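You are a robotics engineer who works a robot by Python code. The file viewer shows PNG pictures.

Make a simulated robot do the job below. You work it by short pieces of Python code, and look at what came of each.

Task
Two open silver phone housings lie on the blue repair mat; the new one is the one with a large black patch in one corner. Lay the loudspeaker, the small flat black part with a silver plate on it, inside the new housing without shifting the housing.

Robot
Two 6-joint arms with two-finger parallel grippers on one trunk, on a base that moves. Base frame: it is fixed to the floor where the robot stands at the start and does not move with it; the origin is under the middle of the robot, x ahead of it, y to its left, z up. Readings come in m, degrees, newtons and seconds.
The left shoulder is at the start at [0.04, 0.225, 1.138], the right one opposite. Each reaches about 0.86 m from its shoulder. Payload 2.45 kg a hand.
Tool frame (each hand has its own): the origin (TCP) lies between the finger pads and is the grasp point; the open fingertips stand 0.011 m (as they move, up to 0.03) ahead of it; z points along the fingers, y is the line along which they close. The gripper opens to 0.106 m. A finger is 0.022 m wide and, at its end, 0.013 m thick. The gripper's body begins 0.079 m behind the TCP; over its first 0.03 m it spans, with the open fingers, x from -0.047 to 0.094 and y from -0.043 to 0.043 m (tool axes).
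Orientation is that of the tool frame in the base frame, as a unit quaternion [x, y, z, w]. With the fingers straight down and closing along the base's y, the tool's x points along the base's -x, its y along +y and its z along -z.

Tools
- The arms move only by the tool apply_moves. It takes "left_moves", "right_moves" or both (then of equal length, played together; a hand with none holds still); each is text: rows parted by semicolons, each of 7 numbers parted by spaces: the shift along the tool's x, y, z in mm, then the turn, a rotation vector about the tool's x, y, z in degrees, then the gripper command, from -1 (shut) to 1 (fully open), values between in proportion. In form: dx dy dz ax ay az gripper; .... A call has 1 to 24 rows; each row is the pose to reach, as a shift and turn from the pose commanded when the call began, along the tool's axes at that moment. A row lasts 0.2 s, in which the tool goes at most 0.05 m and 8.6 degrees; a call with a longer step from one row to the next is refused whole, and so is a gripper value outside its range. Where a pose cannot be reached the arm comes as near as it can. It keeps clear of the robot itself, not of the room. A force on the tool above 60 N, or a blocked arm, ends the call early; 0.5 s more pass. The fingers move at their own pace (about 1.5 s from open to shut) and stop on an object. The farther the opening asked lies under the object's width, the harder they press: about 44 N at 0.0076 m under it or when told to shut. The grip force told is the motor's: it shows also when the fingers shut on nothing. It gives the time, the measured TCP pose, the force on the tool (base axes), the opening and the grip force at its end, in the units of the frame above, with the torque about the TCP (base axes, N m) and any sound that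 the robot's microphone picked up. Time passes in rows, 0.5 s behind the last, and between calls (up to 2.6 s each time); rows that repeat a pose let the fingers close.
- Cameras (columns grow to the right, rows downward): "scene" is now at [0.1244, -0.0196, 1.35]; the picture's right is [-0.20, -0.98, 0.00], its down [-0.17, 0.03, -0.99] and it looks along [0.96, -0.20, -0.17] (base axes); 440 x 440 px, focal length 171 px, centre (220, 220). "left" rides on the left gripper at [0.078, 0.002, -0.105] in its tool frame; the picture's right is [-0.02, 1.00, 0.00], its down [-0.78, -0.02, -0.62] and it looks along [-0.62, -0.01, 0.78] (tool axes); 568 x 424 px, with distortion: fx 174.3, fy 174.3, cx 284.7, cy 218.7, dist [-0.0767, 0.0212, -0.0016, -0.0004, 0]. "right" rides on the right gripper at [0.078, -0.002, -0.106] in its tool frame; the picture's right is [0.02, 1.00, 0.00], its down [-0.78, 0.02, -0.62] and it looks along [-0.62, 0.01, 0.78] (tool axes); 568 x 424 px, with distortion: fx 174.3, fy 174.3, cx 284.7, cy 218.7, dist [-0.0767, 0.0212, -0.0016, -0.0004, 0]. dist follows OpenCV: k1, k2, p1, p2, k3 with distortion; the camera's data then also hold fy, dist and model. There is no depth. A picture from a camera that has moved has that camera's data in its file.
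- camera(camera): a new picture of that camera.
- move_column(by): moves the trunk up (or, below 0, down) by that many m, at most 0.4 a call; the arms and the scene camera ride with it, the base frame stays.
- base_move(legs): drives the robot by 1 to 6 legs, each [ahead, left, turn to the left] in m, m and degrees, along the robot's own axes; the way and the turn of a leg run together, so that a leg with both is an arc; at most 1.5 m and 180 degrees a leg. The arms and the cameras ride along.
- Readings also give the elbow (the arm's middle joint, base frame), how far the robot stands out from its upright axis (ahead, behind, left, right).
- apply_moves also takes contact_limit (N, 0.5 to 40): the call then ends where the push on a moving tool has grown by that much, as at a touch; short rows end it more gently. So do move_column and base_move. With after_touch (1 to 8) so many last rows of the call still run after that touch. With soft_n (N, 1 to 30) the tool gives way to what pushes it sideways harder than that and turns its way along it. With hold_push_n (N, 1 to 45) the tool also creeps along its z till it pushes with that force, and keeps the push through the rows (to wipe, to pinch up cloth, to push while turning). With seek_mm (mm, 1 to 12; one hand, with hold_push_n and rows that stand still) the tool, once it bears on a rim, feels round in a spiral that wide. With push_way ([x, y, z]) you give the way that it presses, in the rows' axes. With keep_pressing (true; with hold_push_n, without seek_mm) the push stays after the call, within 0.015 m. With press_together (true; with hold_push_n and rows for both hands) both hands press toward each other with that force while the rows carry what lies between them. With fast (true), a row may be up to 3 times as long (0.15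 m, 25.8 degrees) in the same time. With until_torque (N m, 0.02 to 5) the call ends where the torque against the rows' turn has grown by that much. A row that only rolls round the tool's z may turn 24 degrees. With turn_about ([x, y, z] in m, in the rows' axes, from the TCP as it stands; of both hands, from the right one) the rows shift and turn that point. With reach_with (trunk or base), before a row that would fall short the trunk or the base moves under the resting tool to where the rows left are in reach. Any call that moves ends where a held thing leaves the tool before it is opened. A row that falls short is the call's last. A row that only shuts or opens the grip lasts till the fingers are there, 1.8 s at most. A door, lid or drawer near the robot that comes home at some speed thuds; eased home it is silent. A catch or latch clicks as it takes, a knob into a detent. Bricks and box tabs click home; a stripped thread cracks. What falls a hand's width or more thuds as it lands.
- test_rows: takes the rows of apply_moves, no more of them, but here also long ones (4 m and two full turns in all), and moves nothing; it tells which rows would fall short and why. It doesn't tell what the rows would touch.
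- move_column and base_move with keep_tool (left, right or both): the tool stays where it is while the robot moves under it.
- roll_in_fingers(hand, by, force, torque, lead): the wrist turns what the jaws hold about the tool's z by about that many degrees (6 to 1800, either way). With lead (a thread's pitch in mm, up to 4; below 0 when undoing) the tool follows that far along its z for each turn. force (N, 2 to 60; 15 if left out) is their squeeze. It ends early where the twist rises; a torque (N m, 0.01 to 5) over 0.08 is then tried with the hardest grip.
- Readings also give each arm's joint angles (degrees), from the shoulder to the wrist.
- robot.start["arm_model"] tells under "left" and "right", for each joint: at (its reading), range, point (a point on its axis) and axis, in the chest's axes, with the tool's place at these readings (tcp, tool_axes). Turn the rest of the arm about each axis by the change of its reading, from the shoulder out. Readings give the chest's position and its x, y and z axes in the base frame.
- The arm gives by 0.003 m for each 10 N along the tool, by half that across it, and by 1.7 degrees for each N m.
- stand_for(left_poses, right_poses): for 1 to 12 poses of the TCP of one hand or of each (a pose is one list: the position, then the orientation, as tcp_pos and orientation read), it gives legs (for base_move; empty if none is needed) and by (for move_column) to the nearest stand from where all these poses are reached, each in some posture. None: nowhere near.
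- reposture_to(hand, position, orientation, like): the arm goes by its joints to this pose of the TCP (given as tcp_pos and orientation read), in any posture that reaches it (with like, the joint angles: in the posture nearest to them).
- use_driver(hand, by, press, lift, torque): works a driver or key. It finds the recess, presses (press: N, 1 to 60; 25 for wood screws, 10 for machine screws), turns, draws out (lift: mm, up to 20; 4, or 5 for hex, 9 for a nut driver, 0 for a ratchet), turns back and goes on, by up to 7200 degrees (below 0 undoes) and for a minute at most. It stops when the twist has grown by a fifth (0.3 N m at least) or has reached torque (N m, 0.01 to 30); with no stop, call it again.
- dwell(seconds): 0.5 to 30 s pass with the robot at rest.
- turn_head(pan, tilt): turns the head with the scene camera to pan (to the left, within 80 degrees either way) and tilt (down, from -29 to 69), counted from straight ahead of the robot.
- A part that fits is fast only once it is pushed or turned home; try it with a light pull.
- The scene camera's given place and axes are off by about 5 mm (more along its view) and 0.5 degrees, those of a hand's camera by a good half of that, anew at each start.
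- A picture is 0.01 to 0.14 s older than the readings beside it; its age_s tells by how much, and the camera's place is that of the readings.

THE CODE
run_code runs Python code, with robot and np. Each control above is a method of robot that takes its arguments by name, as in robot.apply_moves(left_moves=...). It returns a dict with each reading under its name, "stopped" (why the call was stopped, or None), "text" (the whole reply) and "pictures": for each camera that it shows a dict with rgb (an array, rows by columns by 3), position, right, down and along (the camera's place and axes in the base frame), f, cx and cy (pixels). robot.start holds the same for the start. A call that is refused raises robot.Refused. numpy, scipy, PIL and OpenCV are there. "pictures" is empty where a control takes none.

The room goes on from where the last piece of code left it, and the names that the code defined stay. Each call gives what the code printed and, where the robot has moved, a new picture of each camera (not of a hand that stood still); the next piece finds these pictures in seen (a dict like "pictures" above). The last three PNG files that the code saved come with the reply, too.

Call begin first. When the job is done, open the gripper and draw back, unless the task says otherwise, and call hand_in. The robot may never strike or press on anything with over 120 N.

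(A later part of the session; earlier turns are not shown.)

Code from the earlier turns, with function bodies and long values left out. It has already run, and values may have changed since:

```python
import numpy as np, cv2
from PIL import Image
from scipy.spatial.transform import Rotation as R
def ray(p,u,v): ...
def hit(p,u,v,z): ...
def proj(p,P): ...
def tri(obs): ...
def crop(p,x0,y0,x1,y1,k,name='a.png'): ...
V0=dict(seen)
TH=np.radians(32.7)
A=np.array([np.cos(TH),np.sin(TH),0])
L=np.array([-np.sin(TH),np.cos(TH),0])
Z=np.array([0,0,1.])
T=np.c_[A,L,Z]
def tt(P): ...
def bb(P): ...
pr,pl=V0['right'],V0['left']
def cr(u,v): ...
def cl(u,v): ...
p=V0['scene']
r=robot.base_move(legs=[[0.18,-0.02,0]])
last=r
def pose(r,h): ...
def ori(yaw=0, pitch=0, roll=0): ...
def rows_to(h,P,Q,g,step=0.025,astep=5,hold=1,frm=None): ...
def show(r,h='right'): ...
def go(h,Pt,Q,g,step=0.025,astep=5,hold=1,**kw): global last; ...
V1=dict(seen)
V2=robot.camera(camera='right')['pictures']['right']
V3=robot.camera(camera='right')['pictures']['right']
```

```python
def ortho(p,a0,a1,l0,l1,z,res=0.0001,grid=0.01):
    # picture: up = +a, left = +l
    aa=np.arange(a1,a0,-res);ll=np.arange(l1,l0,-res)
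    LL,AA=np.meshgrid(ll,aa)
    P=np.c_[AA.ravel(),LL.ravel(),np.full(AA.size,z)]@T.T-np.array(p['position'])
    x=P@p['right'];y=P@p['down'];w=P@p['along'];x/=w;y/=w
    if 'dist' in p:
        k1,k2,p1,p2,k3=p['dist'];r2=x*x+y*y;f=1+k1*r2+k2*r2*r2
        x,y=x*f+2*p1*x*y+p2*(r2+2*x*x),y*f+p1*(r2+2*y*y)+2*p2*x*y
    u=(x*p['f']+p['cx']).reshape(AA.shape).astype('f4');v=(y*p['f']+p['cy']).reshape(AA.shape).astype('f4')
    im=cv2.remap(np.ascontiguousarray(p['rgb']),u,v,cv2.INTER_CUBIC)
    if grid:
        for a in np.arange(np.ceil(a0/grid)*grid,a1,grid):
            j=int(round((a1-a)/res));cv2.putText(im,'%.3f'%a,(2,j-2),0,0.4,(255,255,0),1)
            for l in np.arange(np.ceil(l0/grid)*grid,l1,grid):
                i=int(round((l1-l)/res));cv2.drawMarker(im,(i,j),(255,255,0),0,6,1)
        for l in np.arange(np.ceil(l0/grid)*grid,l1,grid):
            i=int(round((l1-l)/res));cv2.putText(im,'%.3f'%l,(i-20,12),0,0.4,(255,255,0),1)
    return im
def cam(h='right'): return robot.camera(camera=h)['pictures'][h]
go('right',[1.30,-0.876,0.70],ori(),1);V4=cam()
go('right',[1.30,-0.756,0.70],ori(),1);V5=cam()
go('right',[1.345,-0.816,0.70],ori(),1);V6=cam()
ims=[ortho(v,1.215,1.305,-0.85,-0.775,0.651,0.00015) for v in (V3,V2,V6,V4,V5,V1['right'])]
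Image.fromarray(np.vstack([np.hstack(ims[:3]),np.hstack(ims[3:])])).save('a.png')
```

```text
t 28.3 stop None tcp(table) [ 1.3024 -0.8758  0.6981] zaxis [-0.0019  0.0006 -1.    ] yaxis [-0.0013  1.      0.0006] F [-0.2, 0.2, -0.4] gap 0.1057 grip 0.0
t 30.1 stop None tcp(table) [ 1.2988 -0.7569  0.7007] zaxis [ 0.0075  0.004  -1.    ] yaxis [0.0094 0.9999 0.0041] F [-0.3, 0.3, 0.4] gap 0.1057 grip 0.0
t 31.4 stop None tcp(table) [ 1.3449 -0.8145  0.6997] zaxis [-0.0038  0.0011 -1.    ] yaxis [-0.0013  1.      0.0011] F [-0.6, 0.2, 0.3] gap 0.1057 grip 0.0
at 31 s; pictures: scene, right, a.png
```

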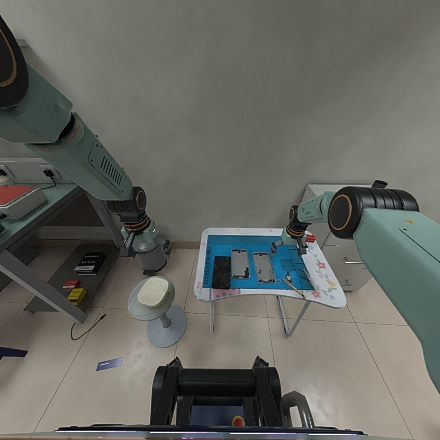

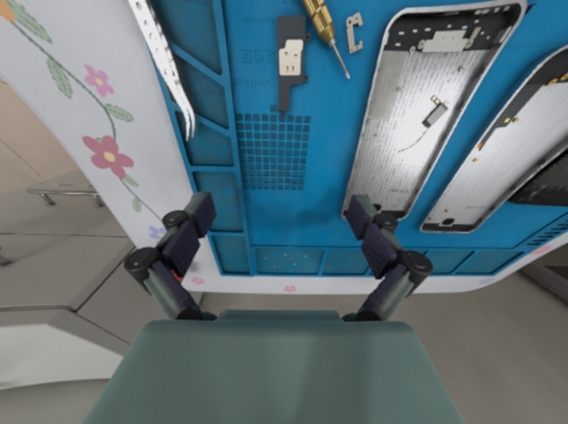

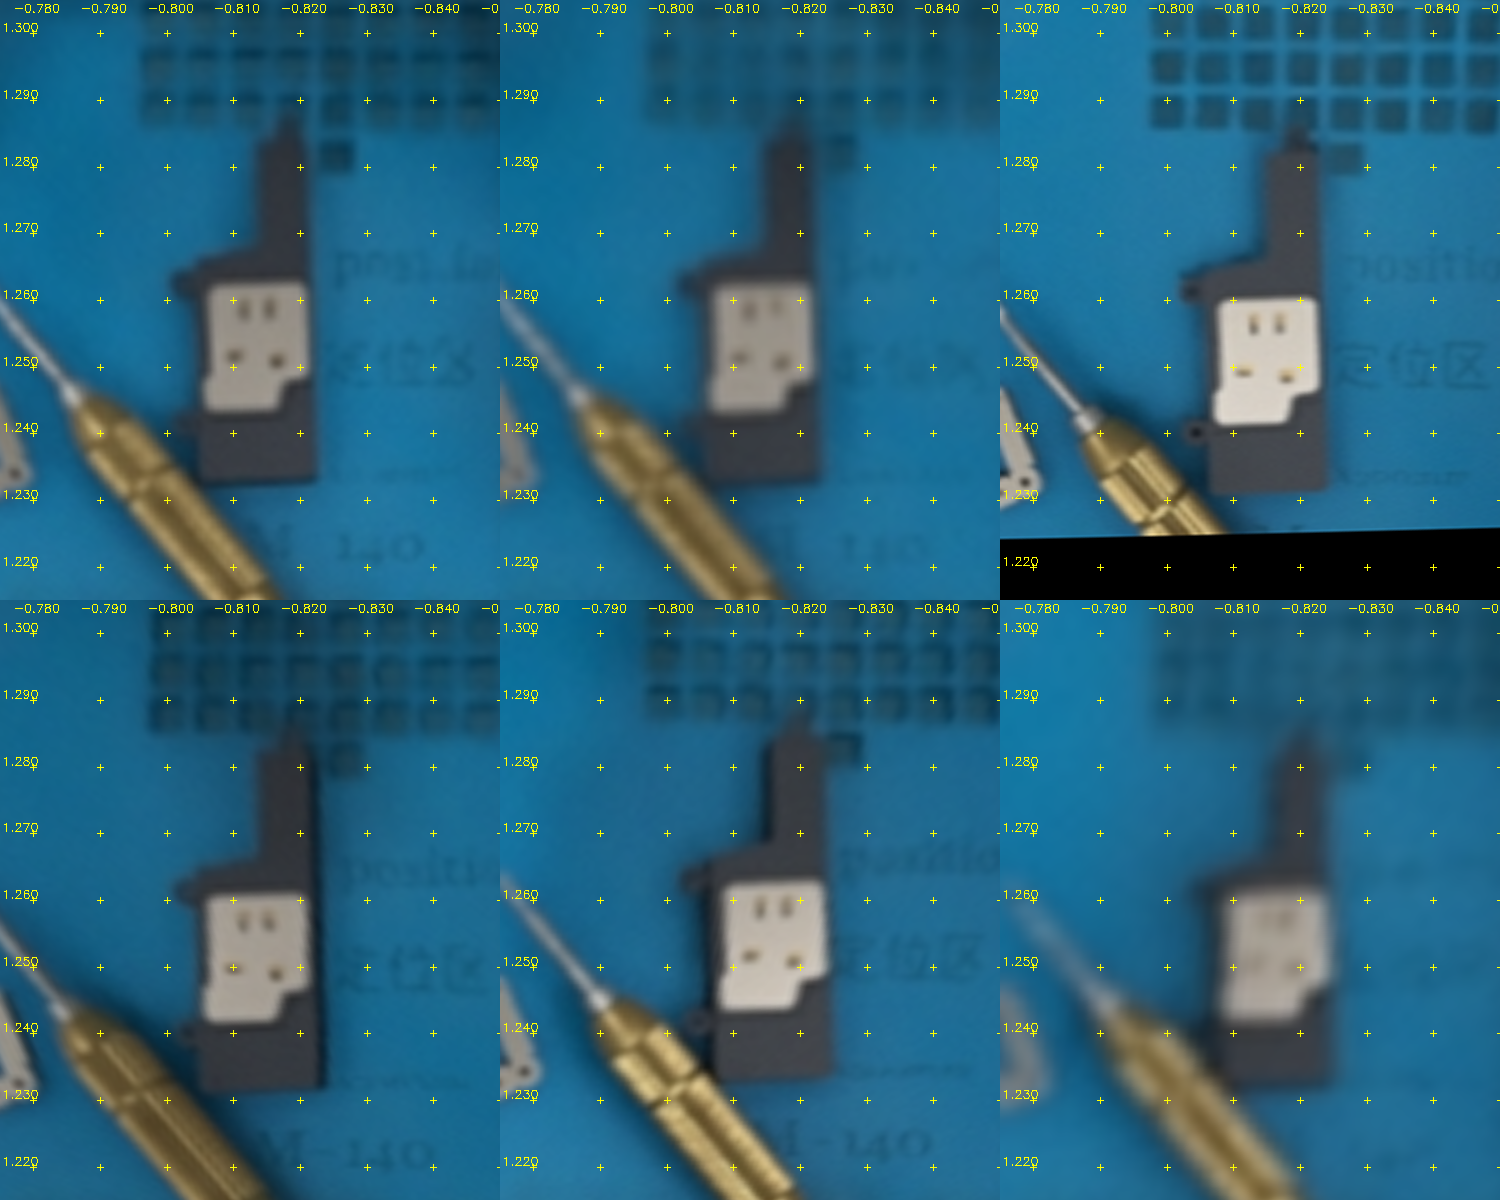

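```python
go('right',[1.34,-0.66,0.73],ori(),-0.45);H0=cam()
go('right',[1.36,-0.61,0.72],ori(),-0.45);H1=cam()
go('right',[1.32,-0.56,0.73],ori(),-0.45);H2=cam()
Image.fromarray(ortho(H0,1.20,1.43,-0.78,-0.53,0.654,0.0002,0.02)).save('a.png')
Image.fromarray(np.hstack([ortho(v,1.23,1.43,-0.67,-0.55,0.654,0.0002,0.02) for v in (H1,H2)])).save('b.png')
```

```text
t 33.5 stop None tcp(table) [ 1.3411 -0.6623  0.7286] zaxis [-0.003  -0.0033 -1.    ] yaxis [-0.0013  1.     -0.0033] F [0.0, 0.5, 0.5] gap 0.0292 grip 0.0
t 34.7 stop None tcp(table) [ 1.3589 -0.6108  0.7214] zaxis [ 0.005   0.0027 -1.    ] yaxis [-0.0013  1.      0.0027] F [-0.3, -0.5, 0.6] gap 0.0292 grip 0.0
t 35.9 stop None tcp(table) [ 1.3207 -0.5609  0.731 ] zaxis [ 0.0063  0.0002 -1.    ] yaxis [-0.0013  1.      0.0002] F [-0.2, 0.0, 0.5] gap 0.0292 grip 0.2
at 36 s; pictures: scene, right, a.png, b.png
```

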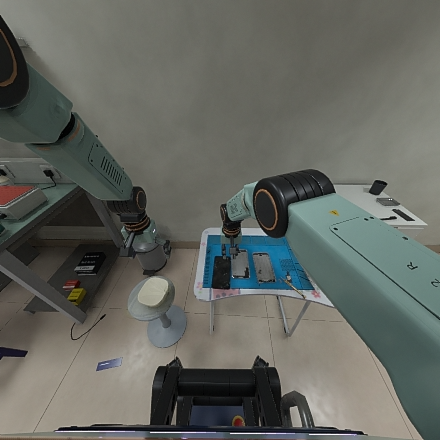

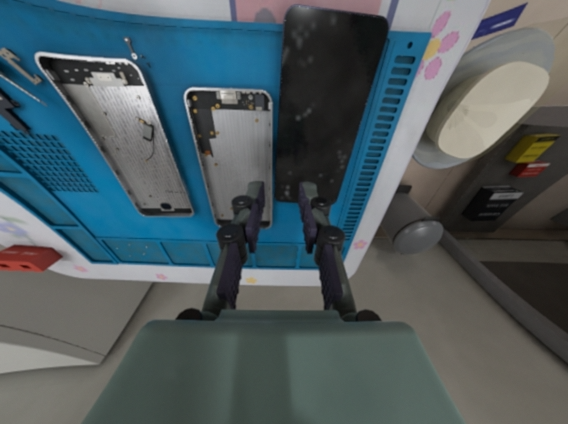

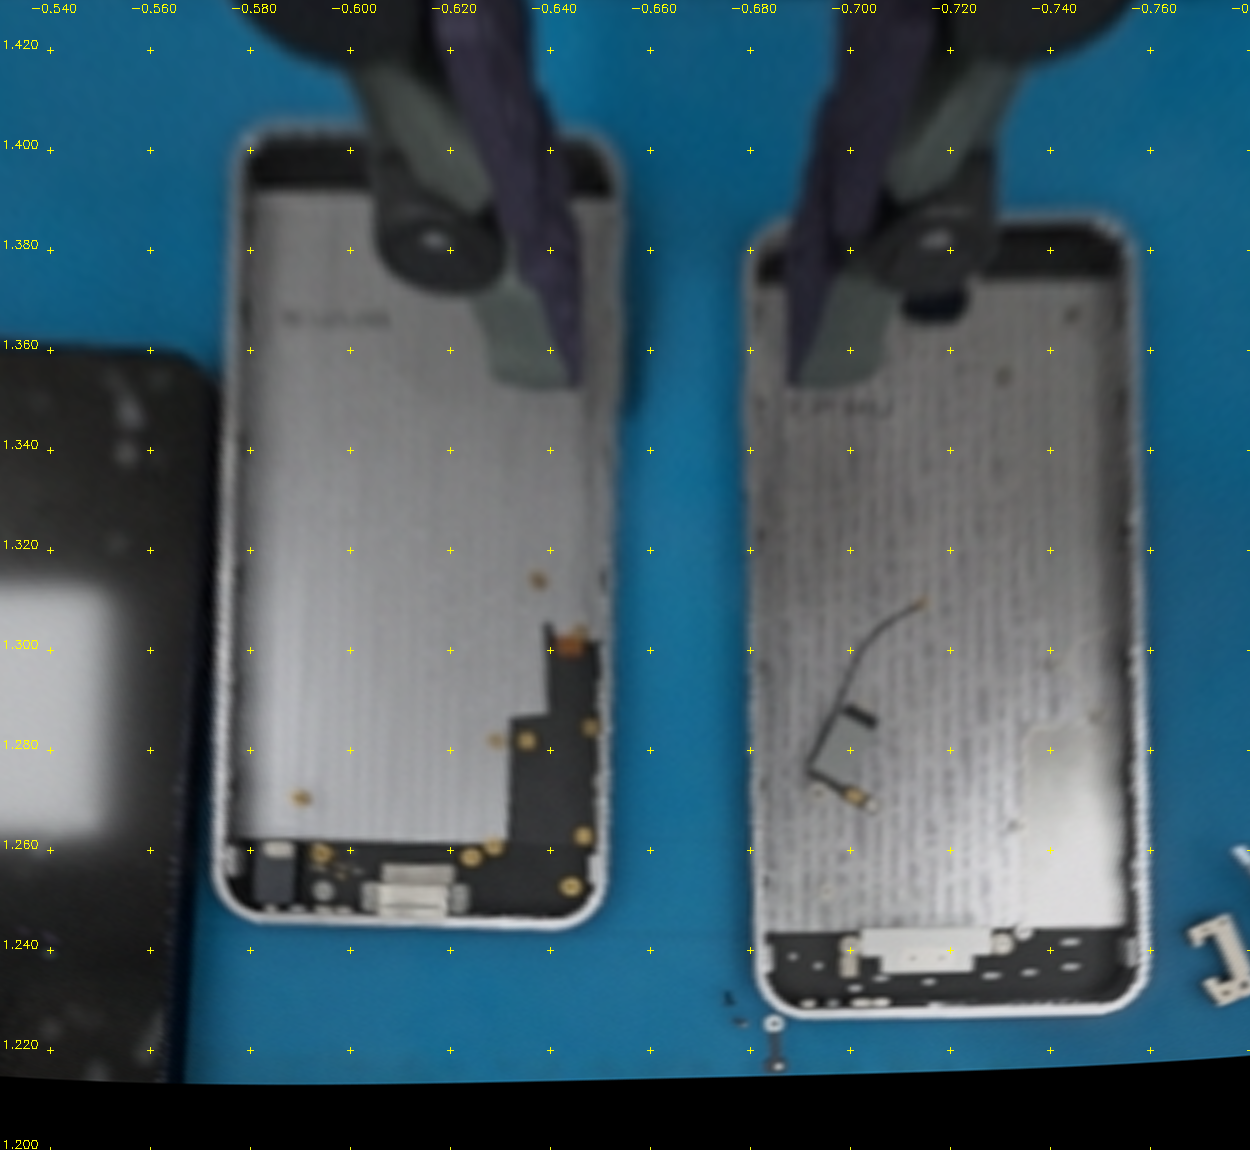

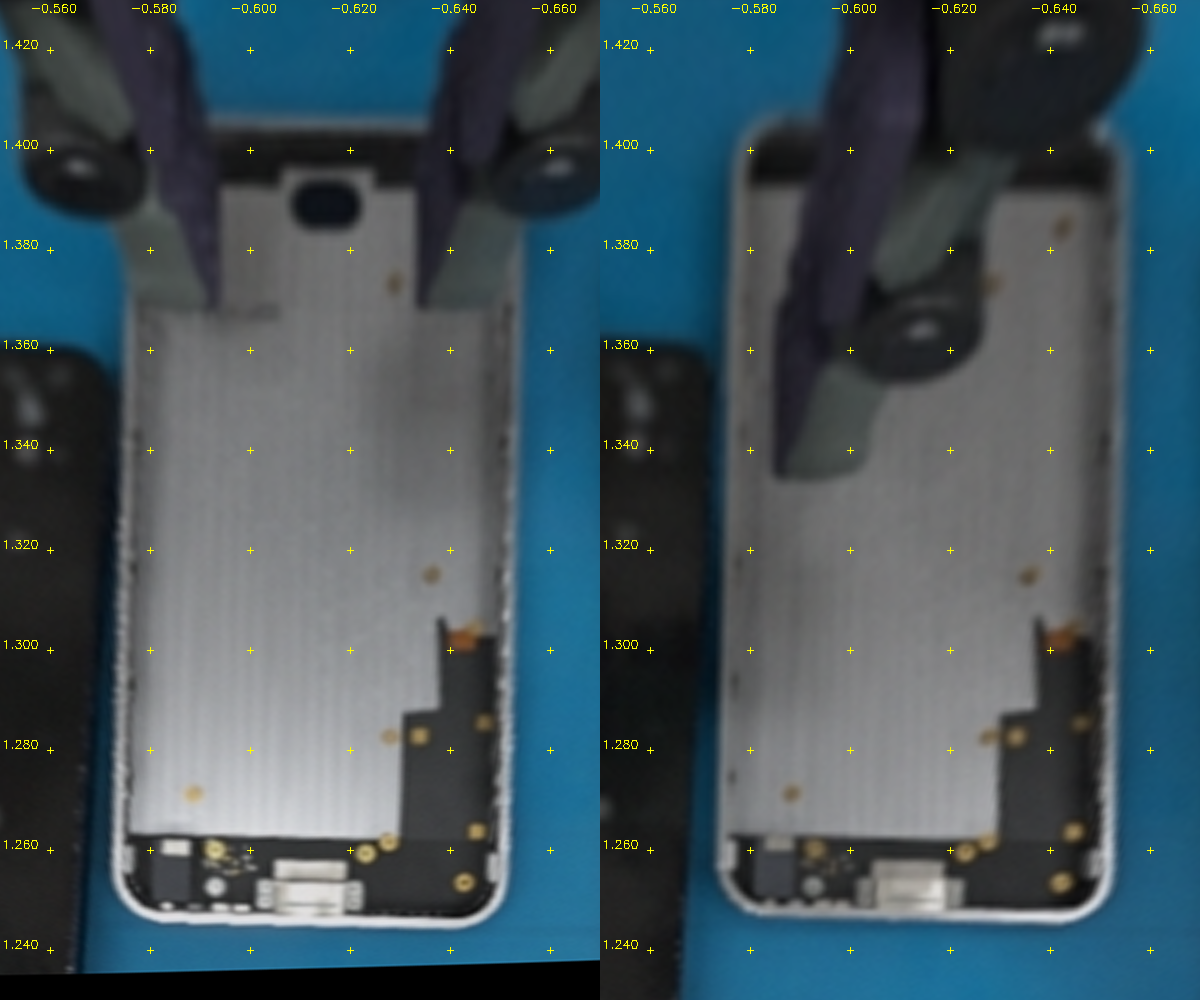

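```python
def G(w): return w/0.106*2-1
go('right',[1.365,-0.815,0.73],ori(),G(0.027))
go('right',[1.365,-0.815,0.692],ori(),G(0.027),hold=2)
C0=cam()
go('right',[1.365,-0.815,0.674],ori(),G(0.027),step=0.0008,hold=0,contact_limit=2.5)
print(last['text'])
C1=cam()
Image.fromarray(np.hstack([v['rgb'][130:260,220:350] for v in (C0,C1)])).resize((1560,780),Image.BICUBIC).save('a.png')
```

```text
t 38.5 stop None tcp(table) [ 1.3643 -0.8112  0.7288] zaxis [-0.0033  0.003  -1.    ] yaxis [-0.0051  1.      0.0031] F [-0.3, 0.1, -0.4] gap 0.0266 grip 0.1
t 39.7 stop None tcp(table) [ 1.3648 -0.8164  0.6916] zaxis [ 0.0006  0.0019 -1.    ] yaxis [0.0075 1.     0.0019] F [-0.3, -0.6, -0.2] gap 0.0266 grip 0.0
t 44.2 stop stopped in row 20 (right hand): the force on the tool changed by as much as was asked; the commanded pose now lies on the row's line, as far along as the tool got tcp(table) [ 1.3646 -0.8153  0.6788] zaxis [ 0.0002 -0.0063 -1.    ] yaxis [ 0.0012  1.     -0.0063] F [0.5, 0.4, 0.5] gap 0.0266 grip 0.1
time_s: 44.2
left_tcp_pos: [1.1777, 0.4139, 0.8478]
left_orientation: [-0.282, 0.959, 0.001, 0.0]
left_contact_force: [-0.2, 0.9, -0.8]
left_ft_torque: [-0.01, 0.0, -0.01]
left_finger_gap: 0.1061
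left_grip_force: 0.0
left_joint angles: [131.0, 0.6, 0.0, 103.0, -0.9, -28.0, 0.3]
left_elbow: [1.0293, 0.3235, 1.3256]
right_tcp_pos: [1.5888, 0.0511, 0.6788]
right_orientation: [-0.281, 0.96, -0.003, 0.001]
right_contact_force: [0.5, 0.4, 0.5]
right_ft_torque: [0.02, 0.02, 0.04]
right_finger_gap: 0.0266
right_grip_force: 0.1
right_joint angles: [77.2, 6.6, 0.0, 19.3, 1.4, -58.1, -7.2]
right_elbow: [1.3338, -0.0681, 1.0378]
right joints allow a turn about the tool's z of: [180.0, -160.0]
trunk travel left (down, up): [-0.25, 0.255]
robot x, y, heading: [0.901, -0.0328, 32.8]
stands out: [0.676, 0.337, 0.39, 0.389]
chest position: [0.8987, -0.0372, 1.1383]
chest axes: [[0.8409, 0.5411, 0.0], [-0.5411, 0.8409, -0.0001], [0.0, 0.0, 1.0]]
head pan, tilt: [0.1, 40.1]
stopped in row 20 (right hand): the force on the tool changed by as much as was asked; the commanded pose now lies on the row's line, as far along as the tool got
at 44 s; pictures: scene, right, a.png
```

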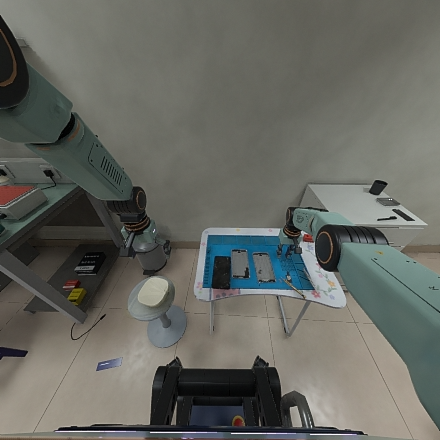

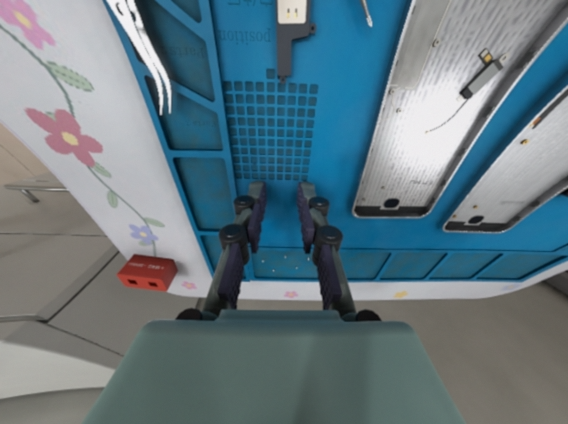

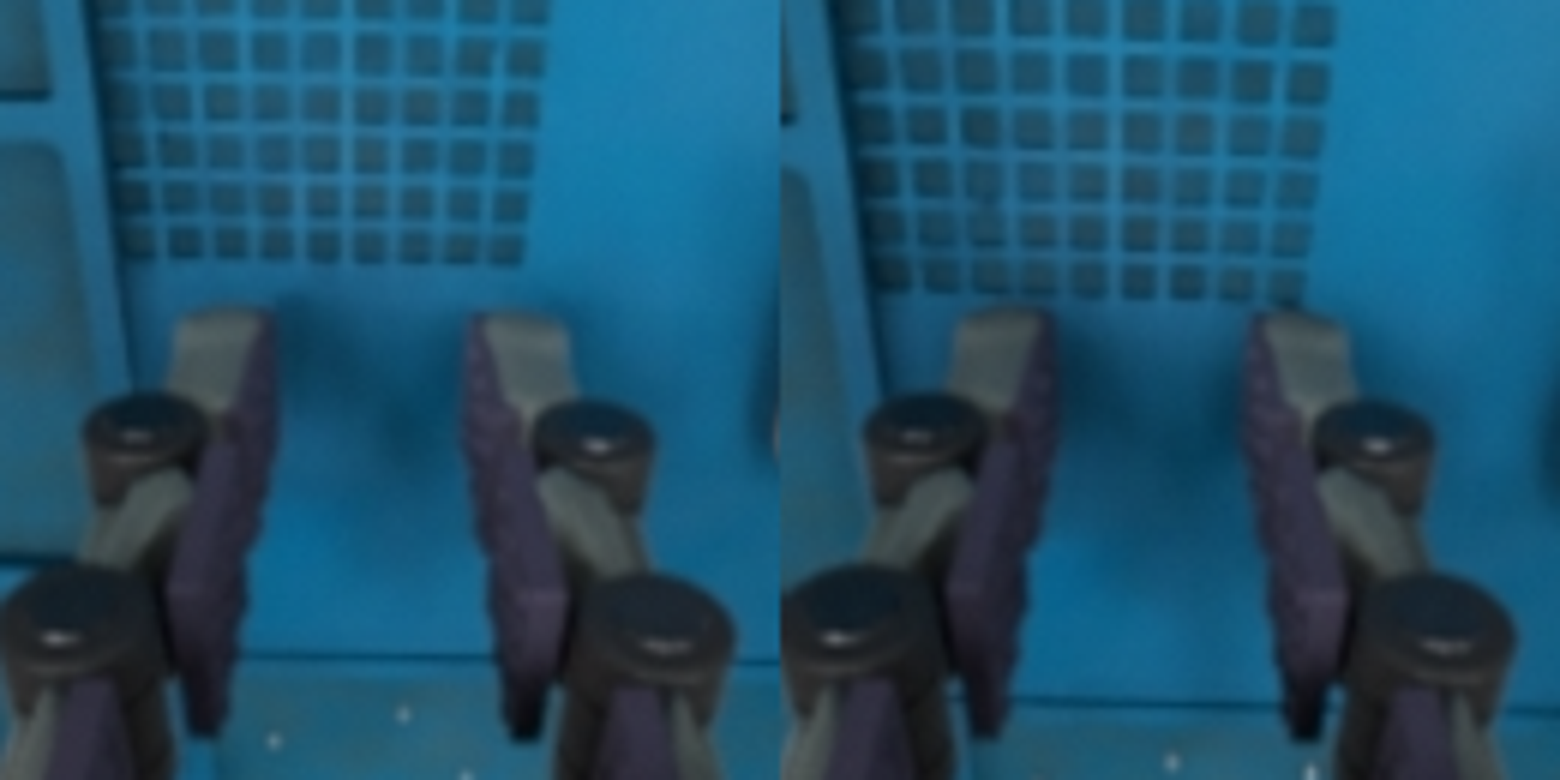

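```python
def rel(d,g,n=1,hold=3,h='right',w=(0,0,0),**kw):
    # d in table axes, mm ; w turn in table axes, degrees
    global last
    p,q=pose(last,h);dd=q.inv().apply(bb(d));ww=q.inv().apply(bb(w))
    rows=[np.r_[dd*i/n,ww*i/n,g] for i in list(range(1,n+1))+[n]*hold]
    last=robot.apply_moves(**{h+'_moves':';'.join(' '.join('%.3f'%x for x in r) for r in rows)},**kw)
    show(last,h);return last
rel([0,0,-0.6],G(0.027))
rel([0,0,-0.6],G(0.027))
C2=cam()
rel([0,0,25],G(0.027),n=3,hold=1)
go('right',[1.262,-0.813,0.700],ori(1.5),G(0.027),hold=3)
P0=cam()
crop(P0,220,110,350,240,8,'a.png')
```

```text
t 45.0 stop None tcp(table) [ 1.3646 -0.8153  0.6787] zaxis [ 0.0008 -0.0044 -1.    ] yaxis [ 0.0012  1.     -0.0044] F [-1.6, -0.9, 3.1] gap 0.0266 grip 0.0
t 45.9 stop None tcp(table) [ 1.3646 -0.8153  0.6787] zaxis [ 0.0008 -0.0044 -1.    ] yaxis [ 0.0012  1.     -0.0044] F [-0.4, 0.1, 2.0] gap 0.0266 grip 0.0
t 47.2 stop None tcp(table) [ 1.3649 -0.816   0.7017] zaxis [ 0.0002 -0.0063 -1.    ] yaxis [ 0.0012  1.     -0.0063] F [-0.5, 0.8, 1.0] gap 0.0266 grip 0.1
t 48.8 stop None tcp(table) [ 1.2609 -0.8129  0.7001] zaxis [ 0.0005  0.0019 -1.    ] yaxis [-0.0304  0.9995  0.0019] F [-0.1, -0.8, -0.4] gap 0.0266 grip 0.1
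at 49 s; pictures: scene, right, a.png
```

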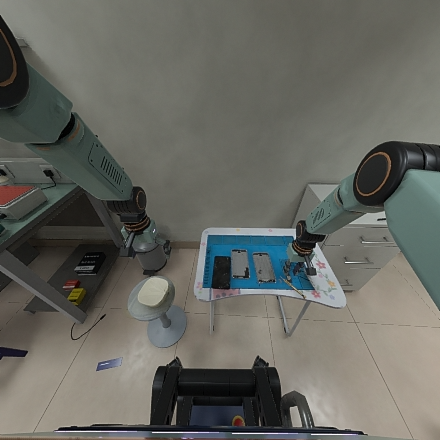

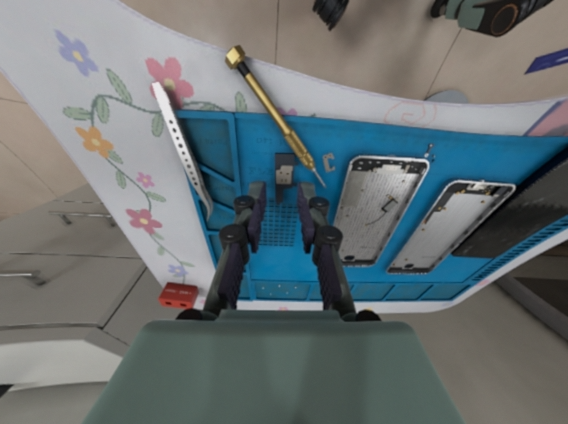

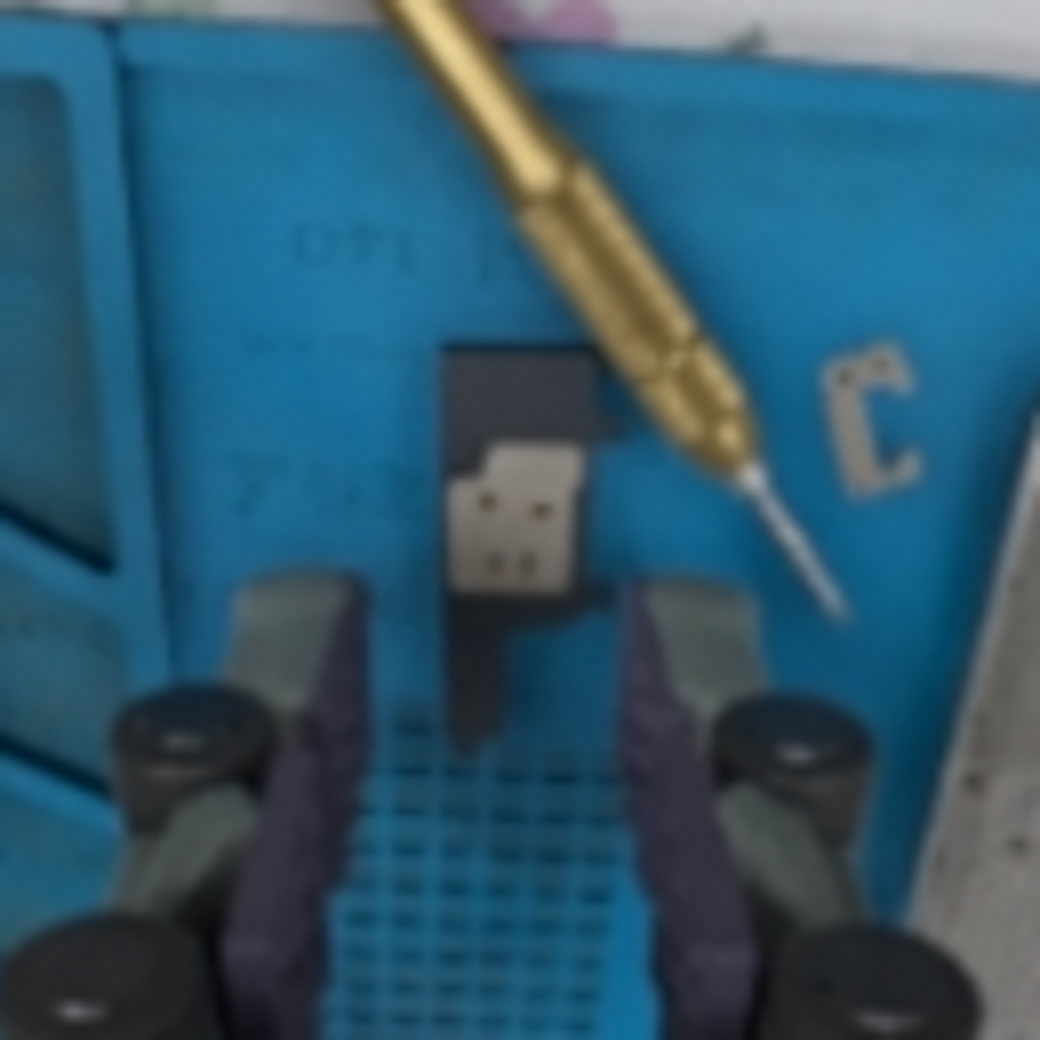

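```python
pc=np.array([1.5888,0.0511,0.6787]);qc=R.from_quat([-0.281,0.96,-0.003,0.001])
tips=[(220+(u+.5)/8-.5,110+(v+.5)/8-.5) for u,v in [(240,580),(365,575),(622,578),(752,583)]]
for z in (0.650,0.651,0.652):
    print(z,[qc.inv().apply(hit(C1,u,v,z)-pc)*1000 for u,v in tips])
im=ortho(P0,1.215,1.305,-0.855,-0.765,0.654,0.0001)
Image.fromarray(np.hstack([im,ortho(P0,1.215,1.305,-0.855,-0.765,0.6515,0.0001)])).save('a.png')
print([tt(hit(P0,u,v,0.6515+0.0214)) for u,v in tips])
```

```text
0.65 [array([  8.8649, -31.0994,  28.895 ]), array([  9.7278, -17.7187,  28.8103]), array([10.0643,  9.5466, 28.6379]), array([ 9.8897, 23.4317, 28.5502])]
0.651 [array([  9.3657, -30.891 ,  27.8935]), array([ 10.2222, -17.6092,  27.8094]), array([10.5563,  9.4544, 27.6383]), array([10.383 , 23.2368, 27.5513])]
0.652 [array([  9.8666, -30.6826,  26.8921]), array([ 10.7167, -17.4998,  26.8086]), array([11.0483,  9.3622, 26.6388]), array([10.8762, 23.0419, 26.5524])]
[array([ 1.2514, -0.8441,  0.6729]), array([ 1.2502, -0.8308,  0.6729]), array([ 1.2491, -0.8036,  0.6729]), array([ 1.2489, -0.7897,  0.6729])]
at 49 s; pictures: a.png
```

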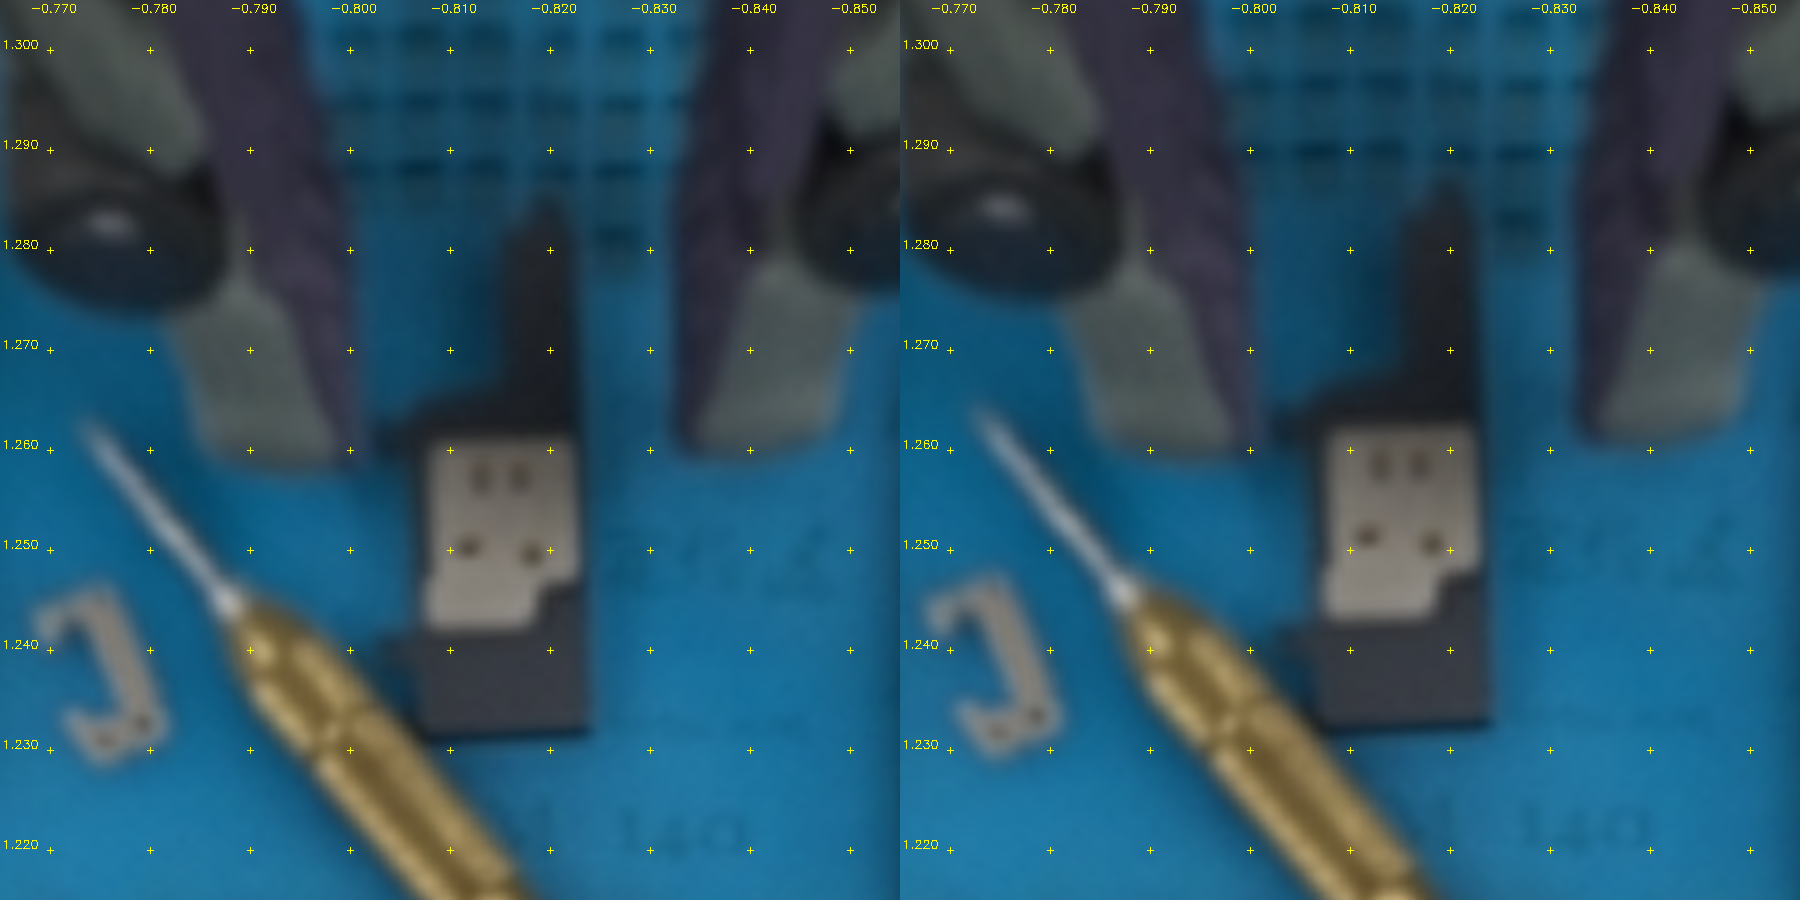

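```python
go('right',[1.2629,-0.8092,0.686],ori(1.5),G(0.027),step=0.003,hold=3)
P1=cam()
def foot(p,r):
    zt=r['right_tcp_pos'][2]-0.0272
    return np.array([tt(hit(p,u,v,zt)) for u,v in tips])
def overlay(p,r,box=(1.215,1.305,-0.855,-0.765),z=0.654,res=0.0001):
    f=foot(p,r);print(f)
    im=ortho(p,*box,z,res)
    q=R.from_quat(r['right_orientation']);ax=tt(q.apply([-0.022,0,0]))
    for i in (0,2):
        pts=np.array([f[i],f[i+1],f[i+1]+ax,f[i]+ax])
        px=np.c_[(box[3]-pts[:,1])/res,(box[1]-pts[:,0])/res].astype(np.int32)
        cv2.polylines(im,[px],True,(255,0,0),1)
    return im
Image.fromarray(overlay(P1,last)).save('a.png')
crop(P1,220,110,350,240,8,'b.png')
```

```text
t 50.5 stop None tcp(table) [ 1.2633 -0.808   0.6869] zaxis [ 0.0005  0.0019 -1.    ] yaxis [-0.0304  0.9995  0.0019] F [0.0, -0.1, -0.4] gap 0.0266 grip 0.1
[[ 1.2529 -0.8376  0.6597]
 [ 1.2517 -0.8245  0.6597]
 [ 1.2508 -0.7977  0.6597]
 [ 1.2506 -0.784   0.6597]]
at 51 s; pictures: scene, right, a.png, b.png
```

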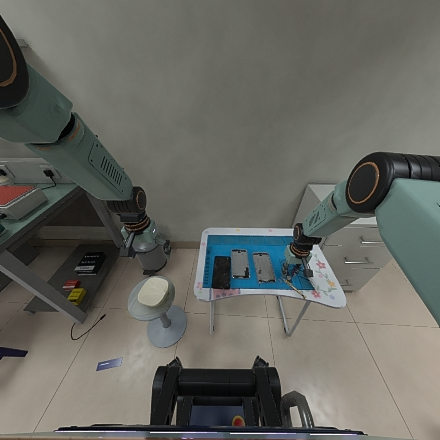

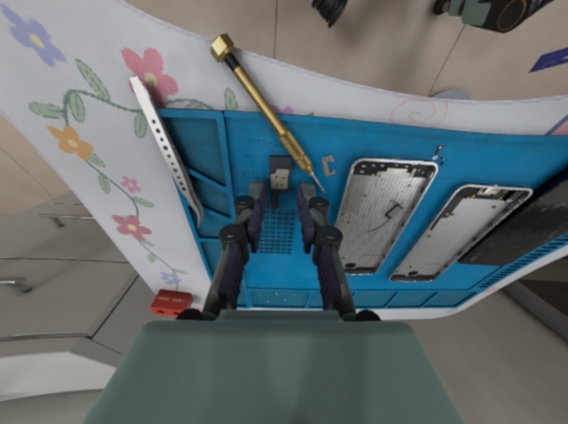

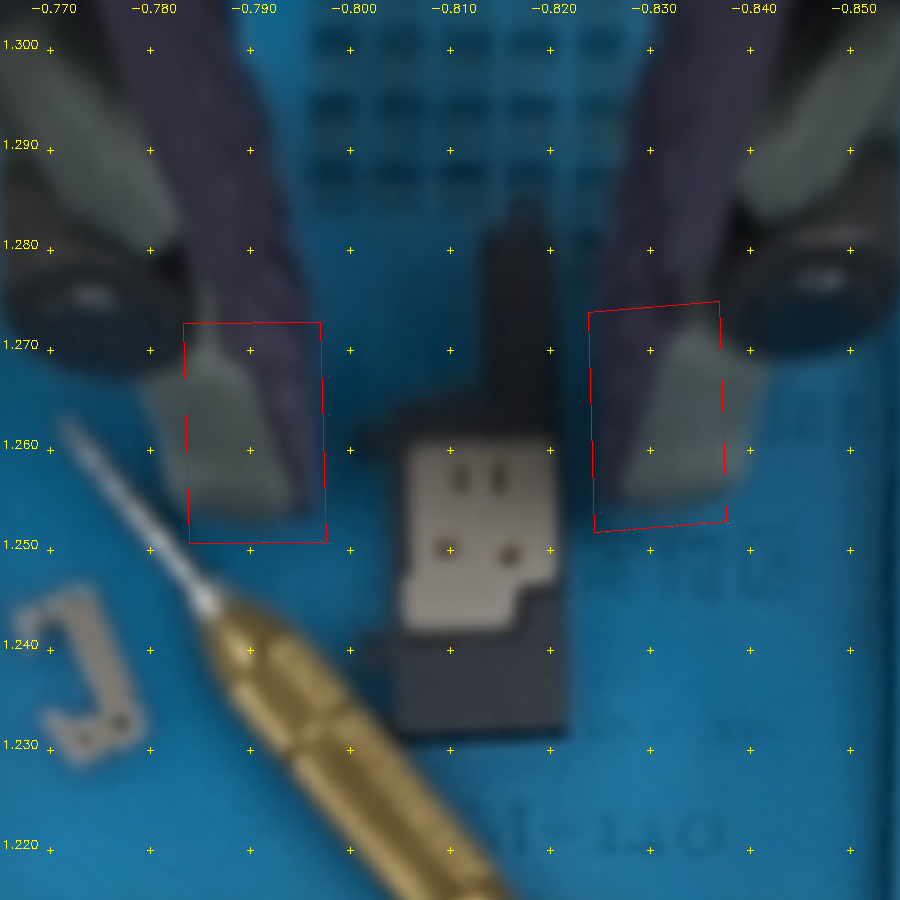

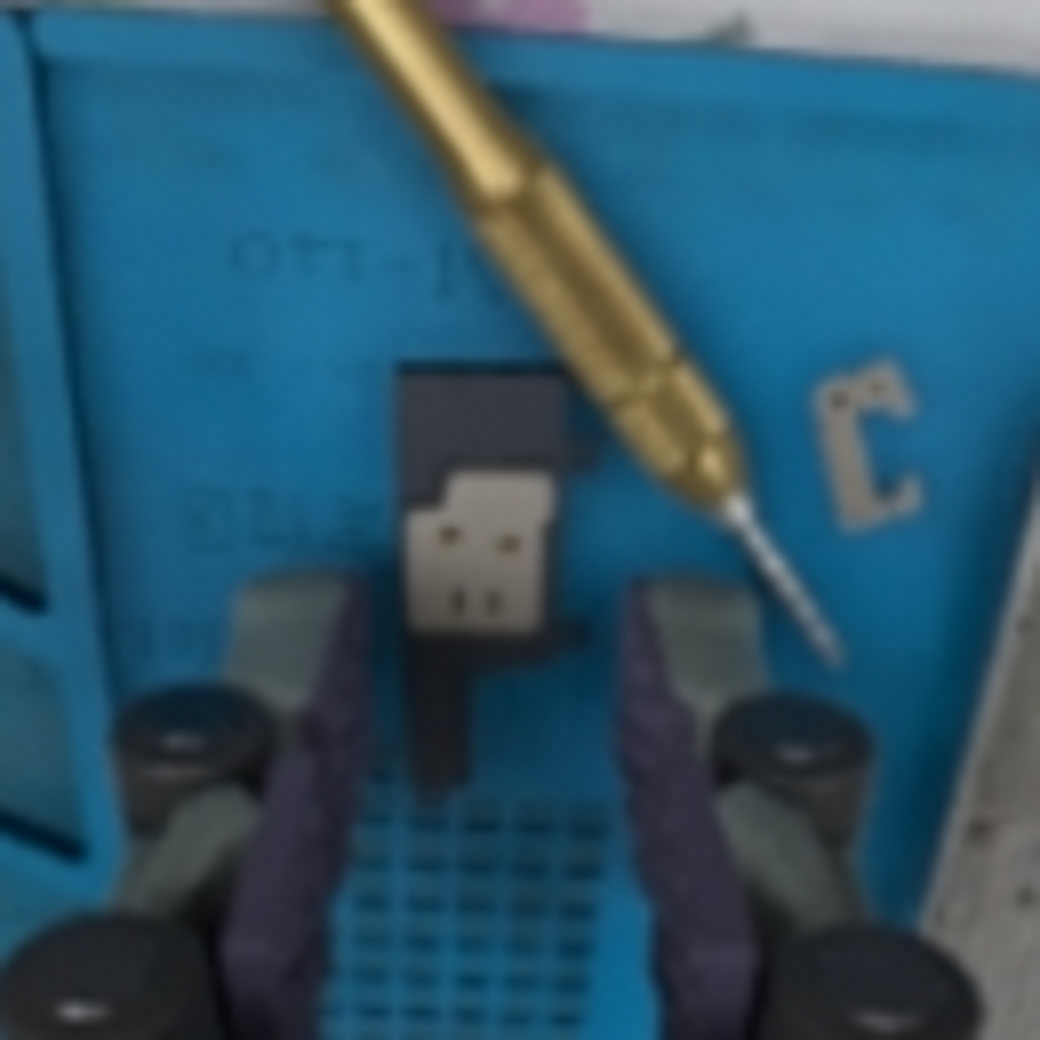

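```python
rel([0.3,-0.6,-3],G(0.027),n=2,hold=1)
rel([0,0,-8],G(0.027),n=14,hold=0,contact_limit=2.5)
P2=cam()
crop(P2,220,110,350,240,8,'b.png')
```

```text
t 51.3 stop None tcp(table) [ 1.2642 -0.8091  0.6846] zaxis [-0.0014  0.0025 -1.    ] yaxis [-0.0304  0.9995  0.0025] F [-0.5, -0.5, -0.6] gap 0.0266 grip 0.1
t 54.4 stop stopped in row 13 (right hand): the force on the tool changed by as much as was asked; the commanded pose now lies on the row's line, as far along as the tool got tcp(table) [ 1.2648 -0.8097  0.6789] zaxis [-0.0014  0.0025 -1.    ] yaxis [-0.0304  0.9995  0.0025] F [1.2, -0.1, 0.7] gap 0.0266 grip 0.5
at 54 s; pictures: scene, right, b.png
```

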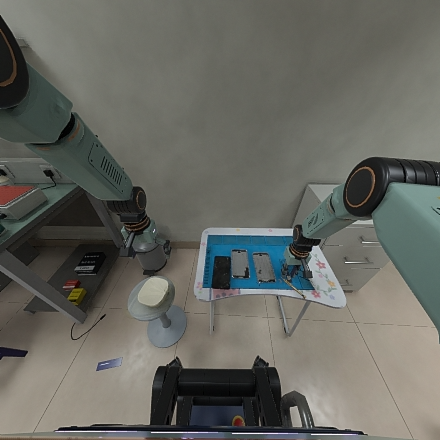

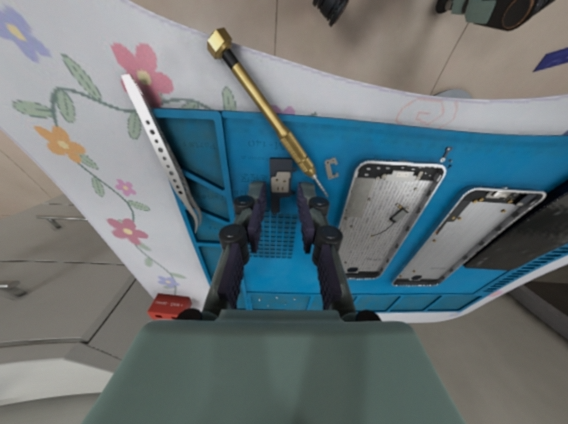

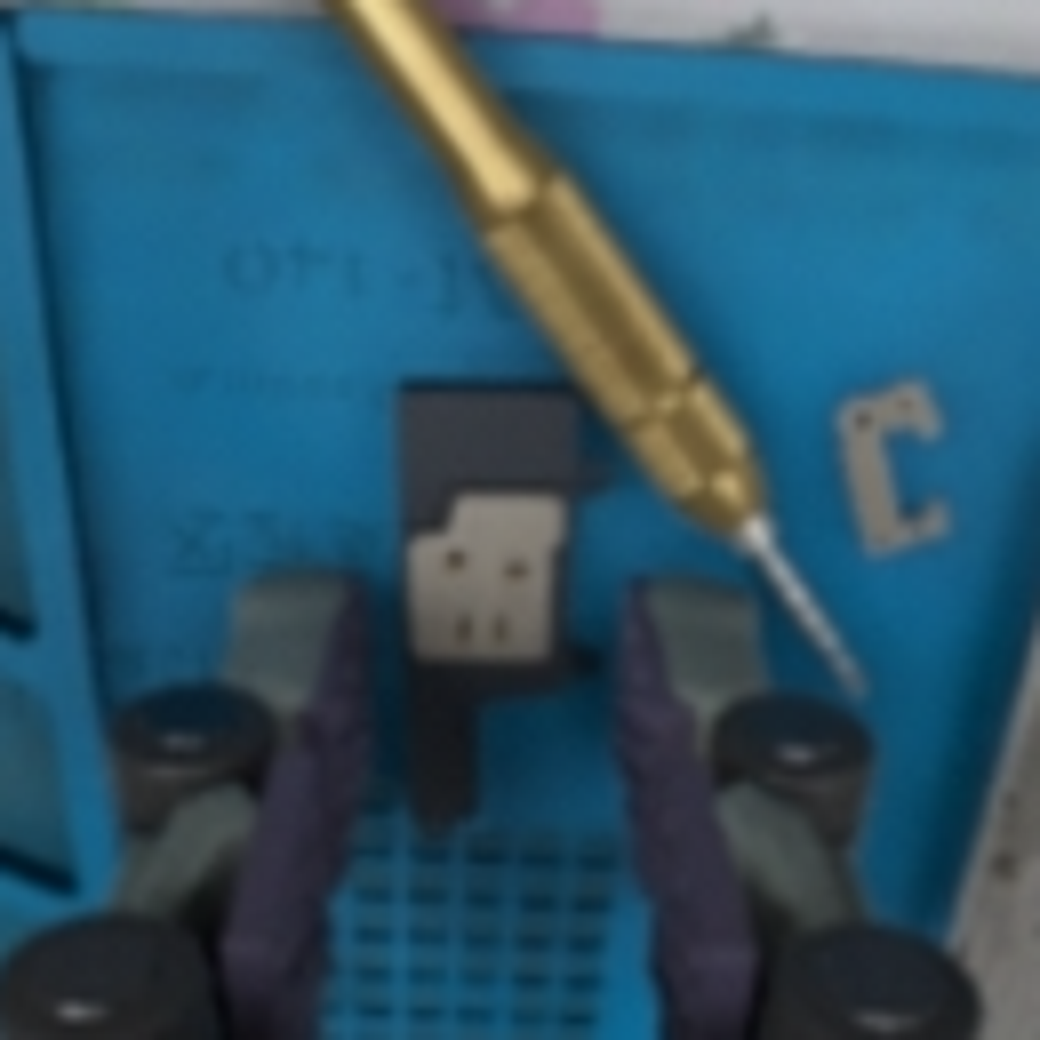

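```python
rel([0,0,0.6],G(0.027),n=1,hold=1)
rel([0,0,0],G(0.0165),n=1,hold=5)
P3=cam()
crop(P3,220,110,350,240,8,'b.png')
```

```text
t 54.8 stop None tcp(table) [ 1.2647 -0.8097  0.6788] zaxis [-0.0014  0.0025 -1.    ] yaxis [-0.0304  0.9995  0.0025] F [0.5, 0.0, 0.1] gap 0.0266 grip 0.1
t 56.4 stop None tcp(table) [ 1.2645 -0.8098  0.6815] zaxis [ 0.003   0.0033 -1.    ] yaxis [-0.0304  0.9995  0.0032] F [0.9, 0.0, 3.7] gap 0.0168 grip 1.1
at 56 s; pictures: scene, right, b.png
```

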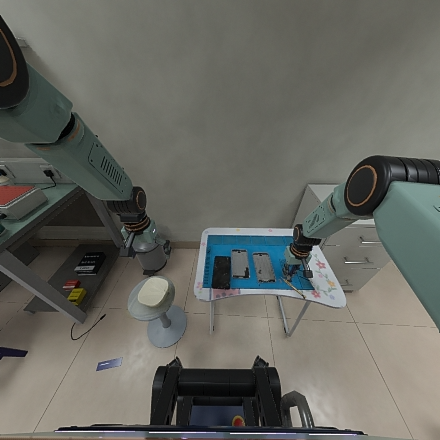

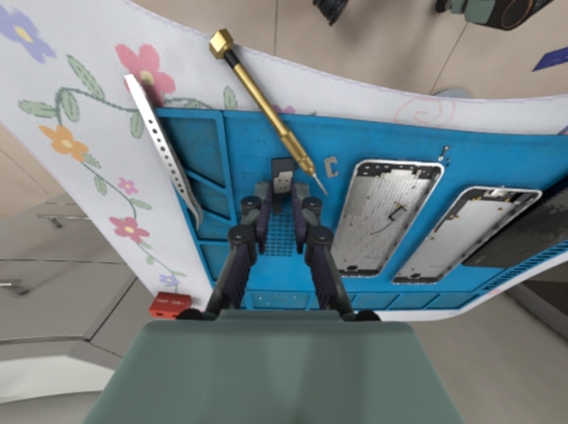

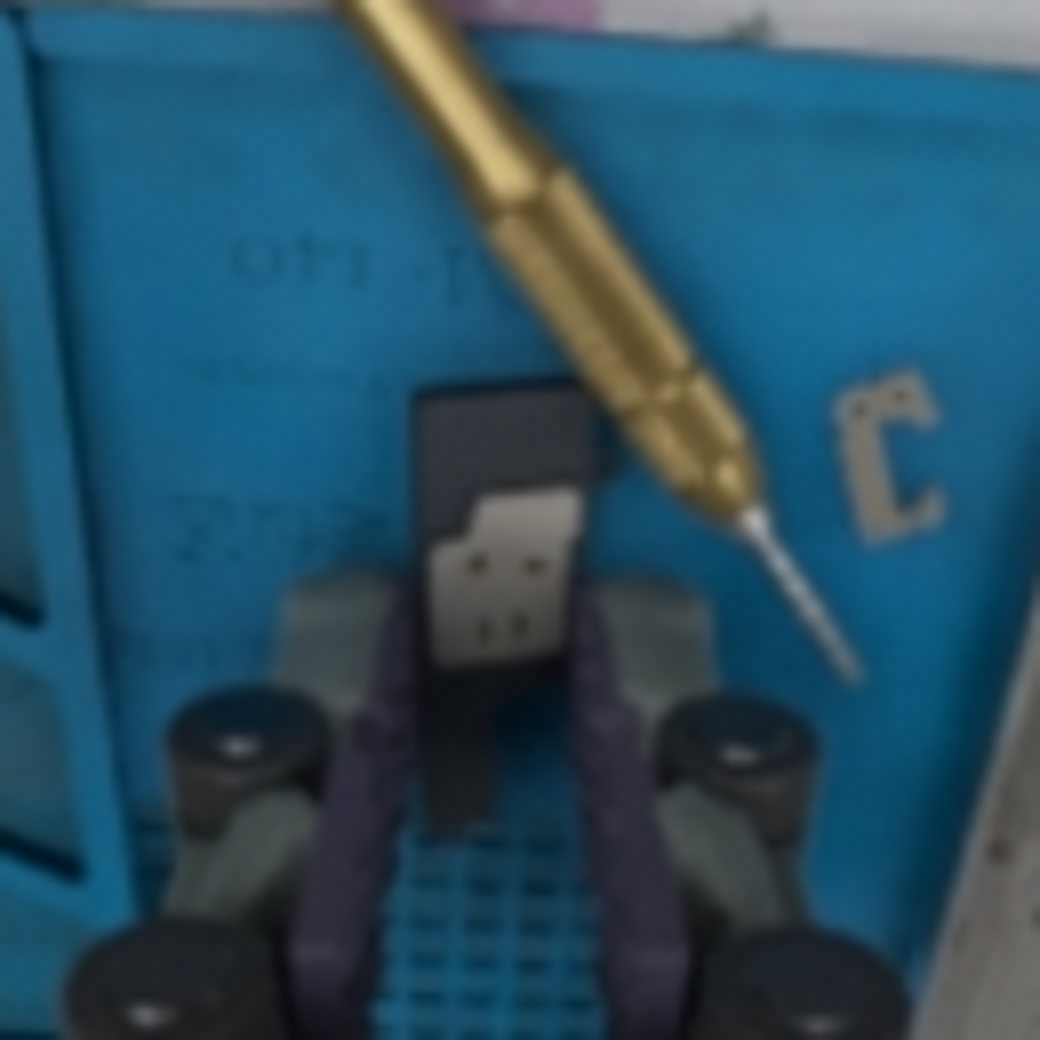

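```python
rel([0,0,1.5],G(0.0165),n=1,hold=3)
P4=cam()
Image.fromarray(np.hstack([v['rgb'][145:225,250:320] for v in (P2,P3,P4)])).resize((1890,720),Image.BICUBIC).save('b.png')
```

```text
t 57.3 stop None tcp(table) [ 1.2644 -0.8098  0.6817] zaxis [ 0.003   0.0033 -1.    ] yaxis [-0.0304  0.9995  0.0032] F [2.0, 0.6, 3.1] gap 0.0168 grip 1.7
at 57 s; pictures: scene, b.png
```

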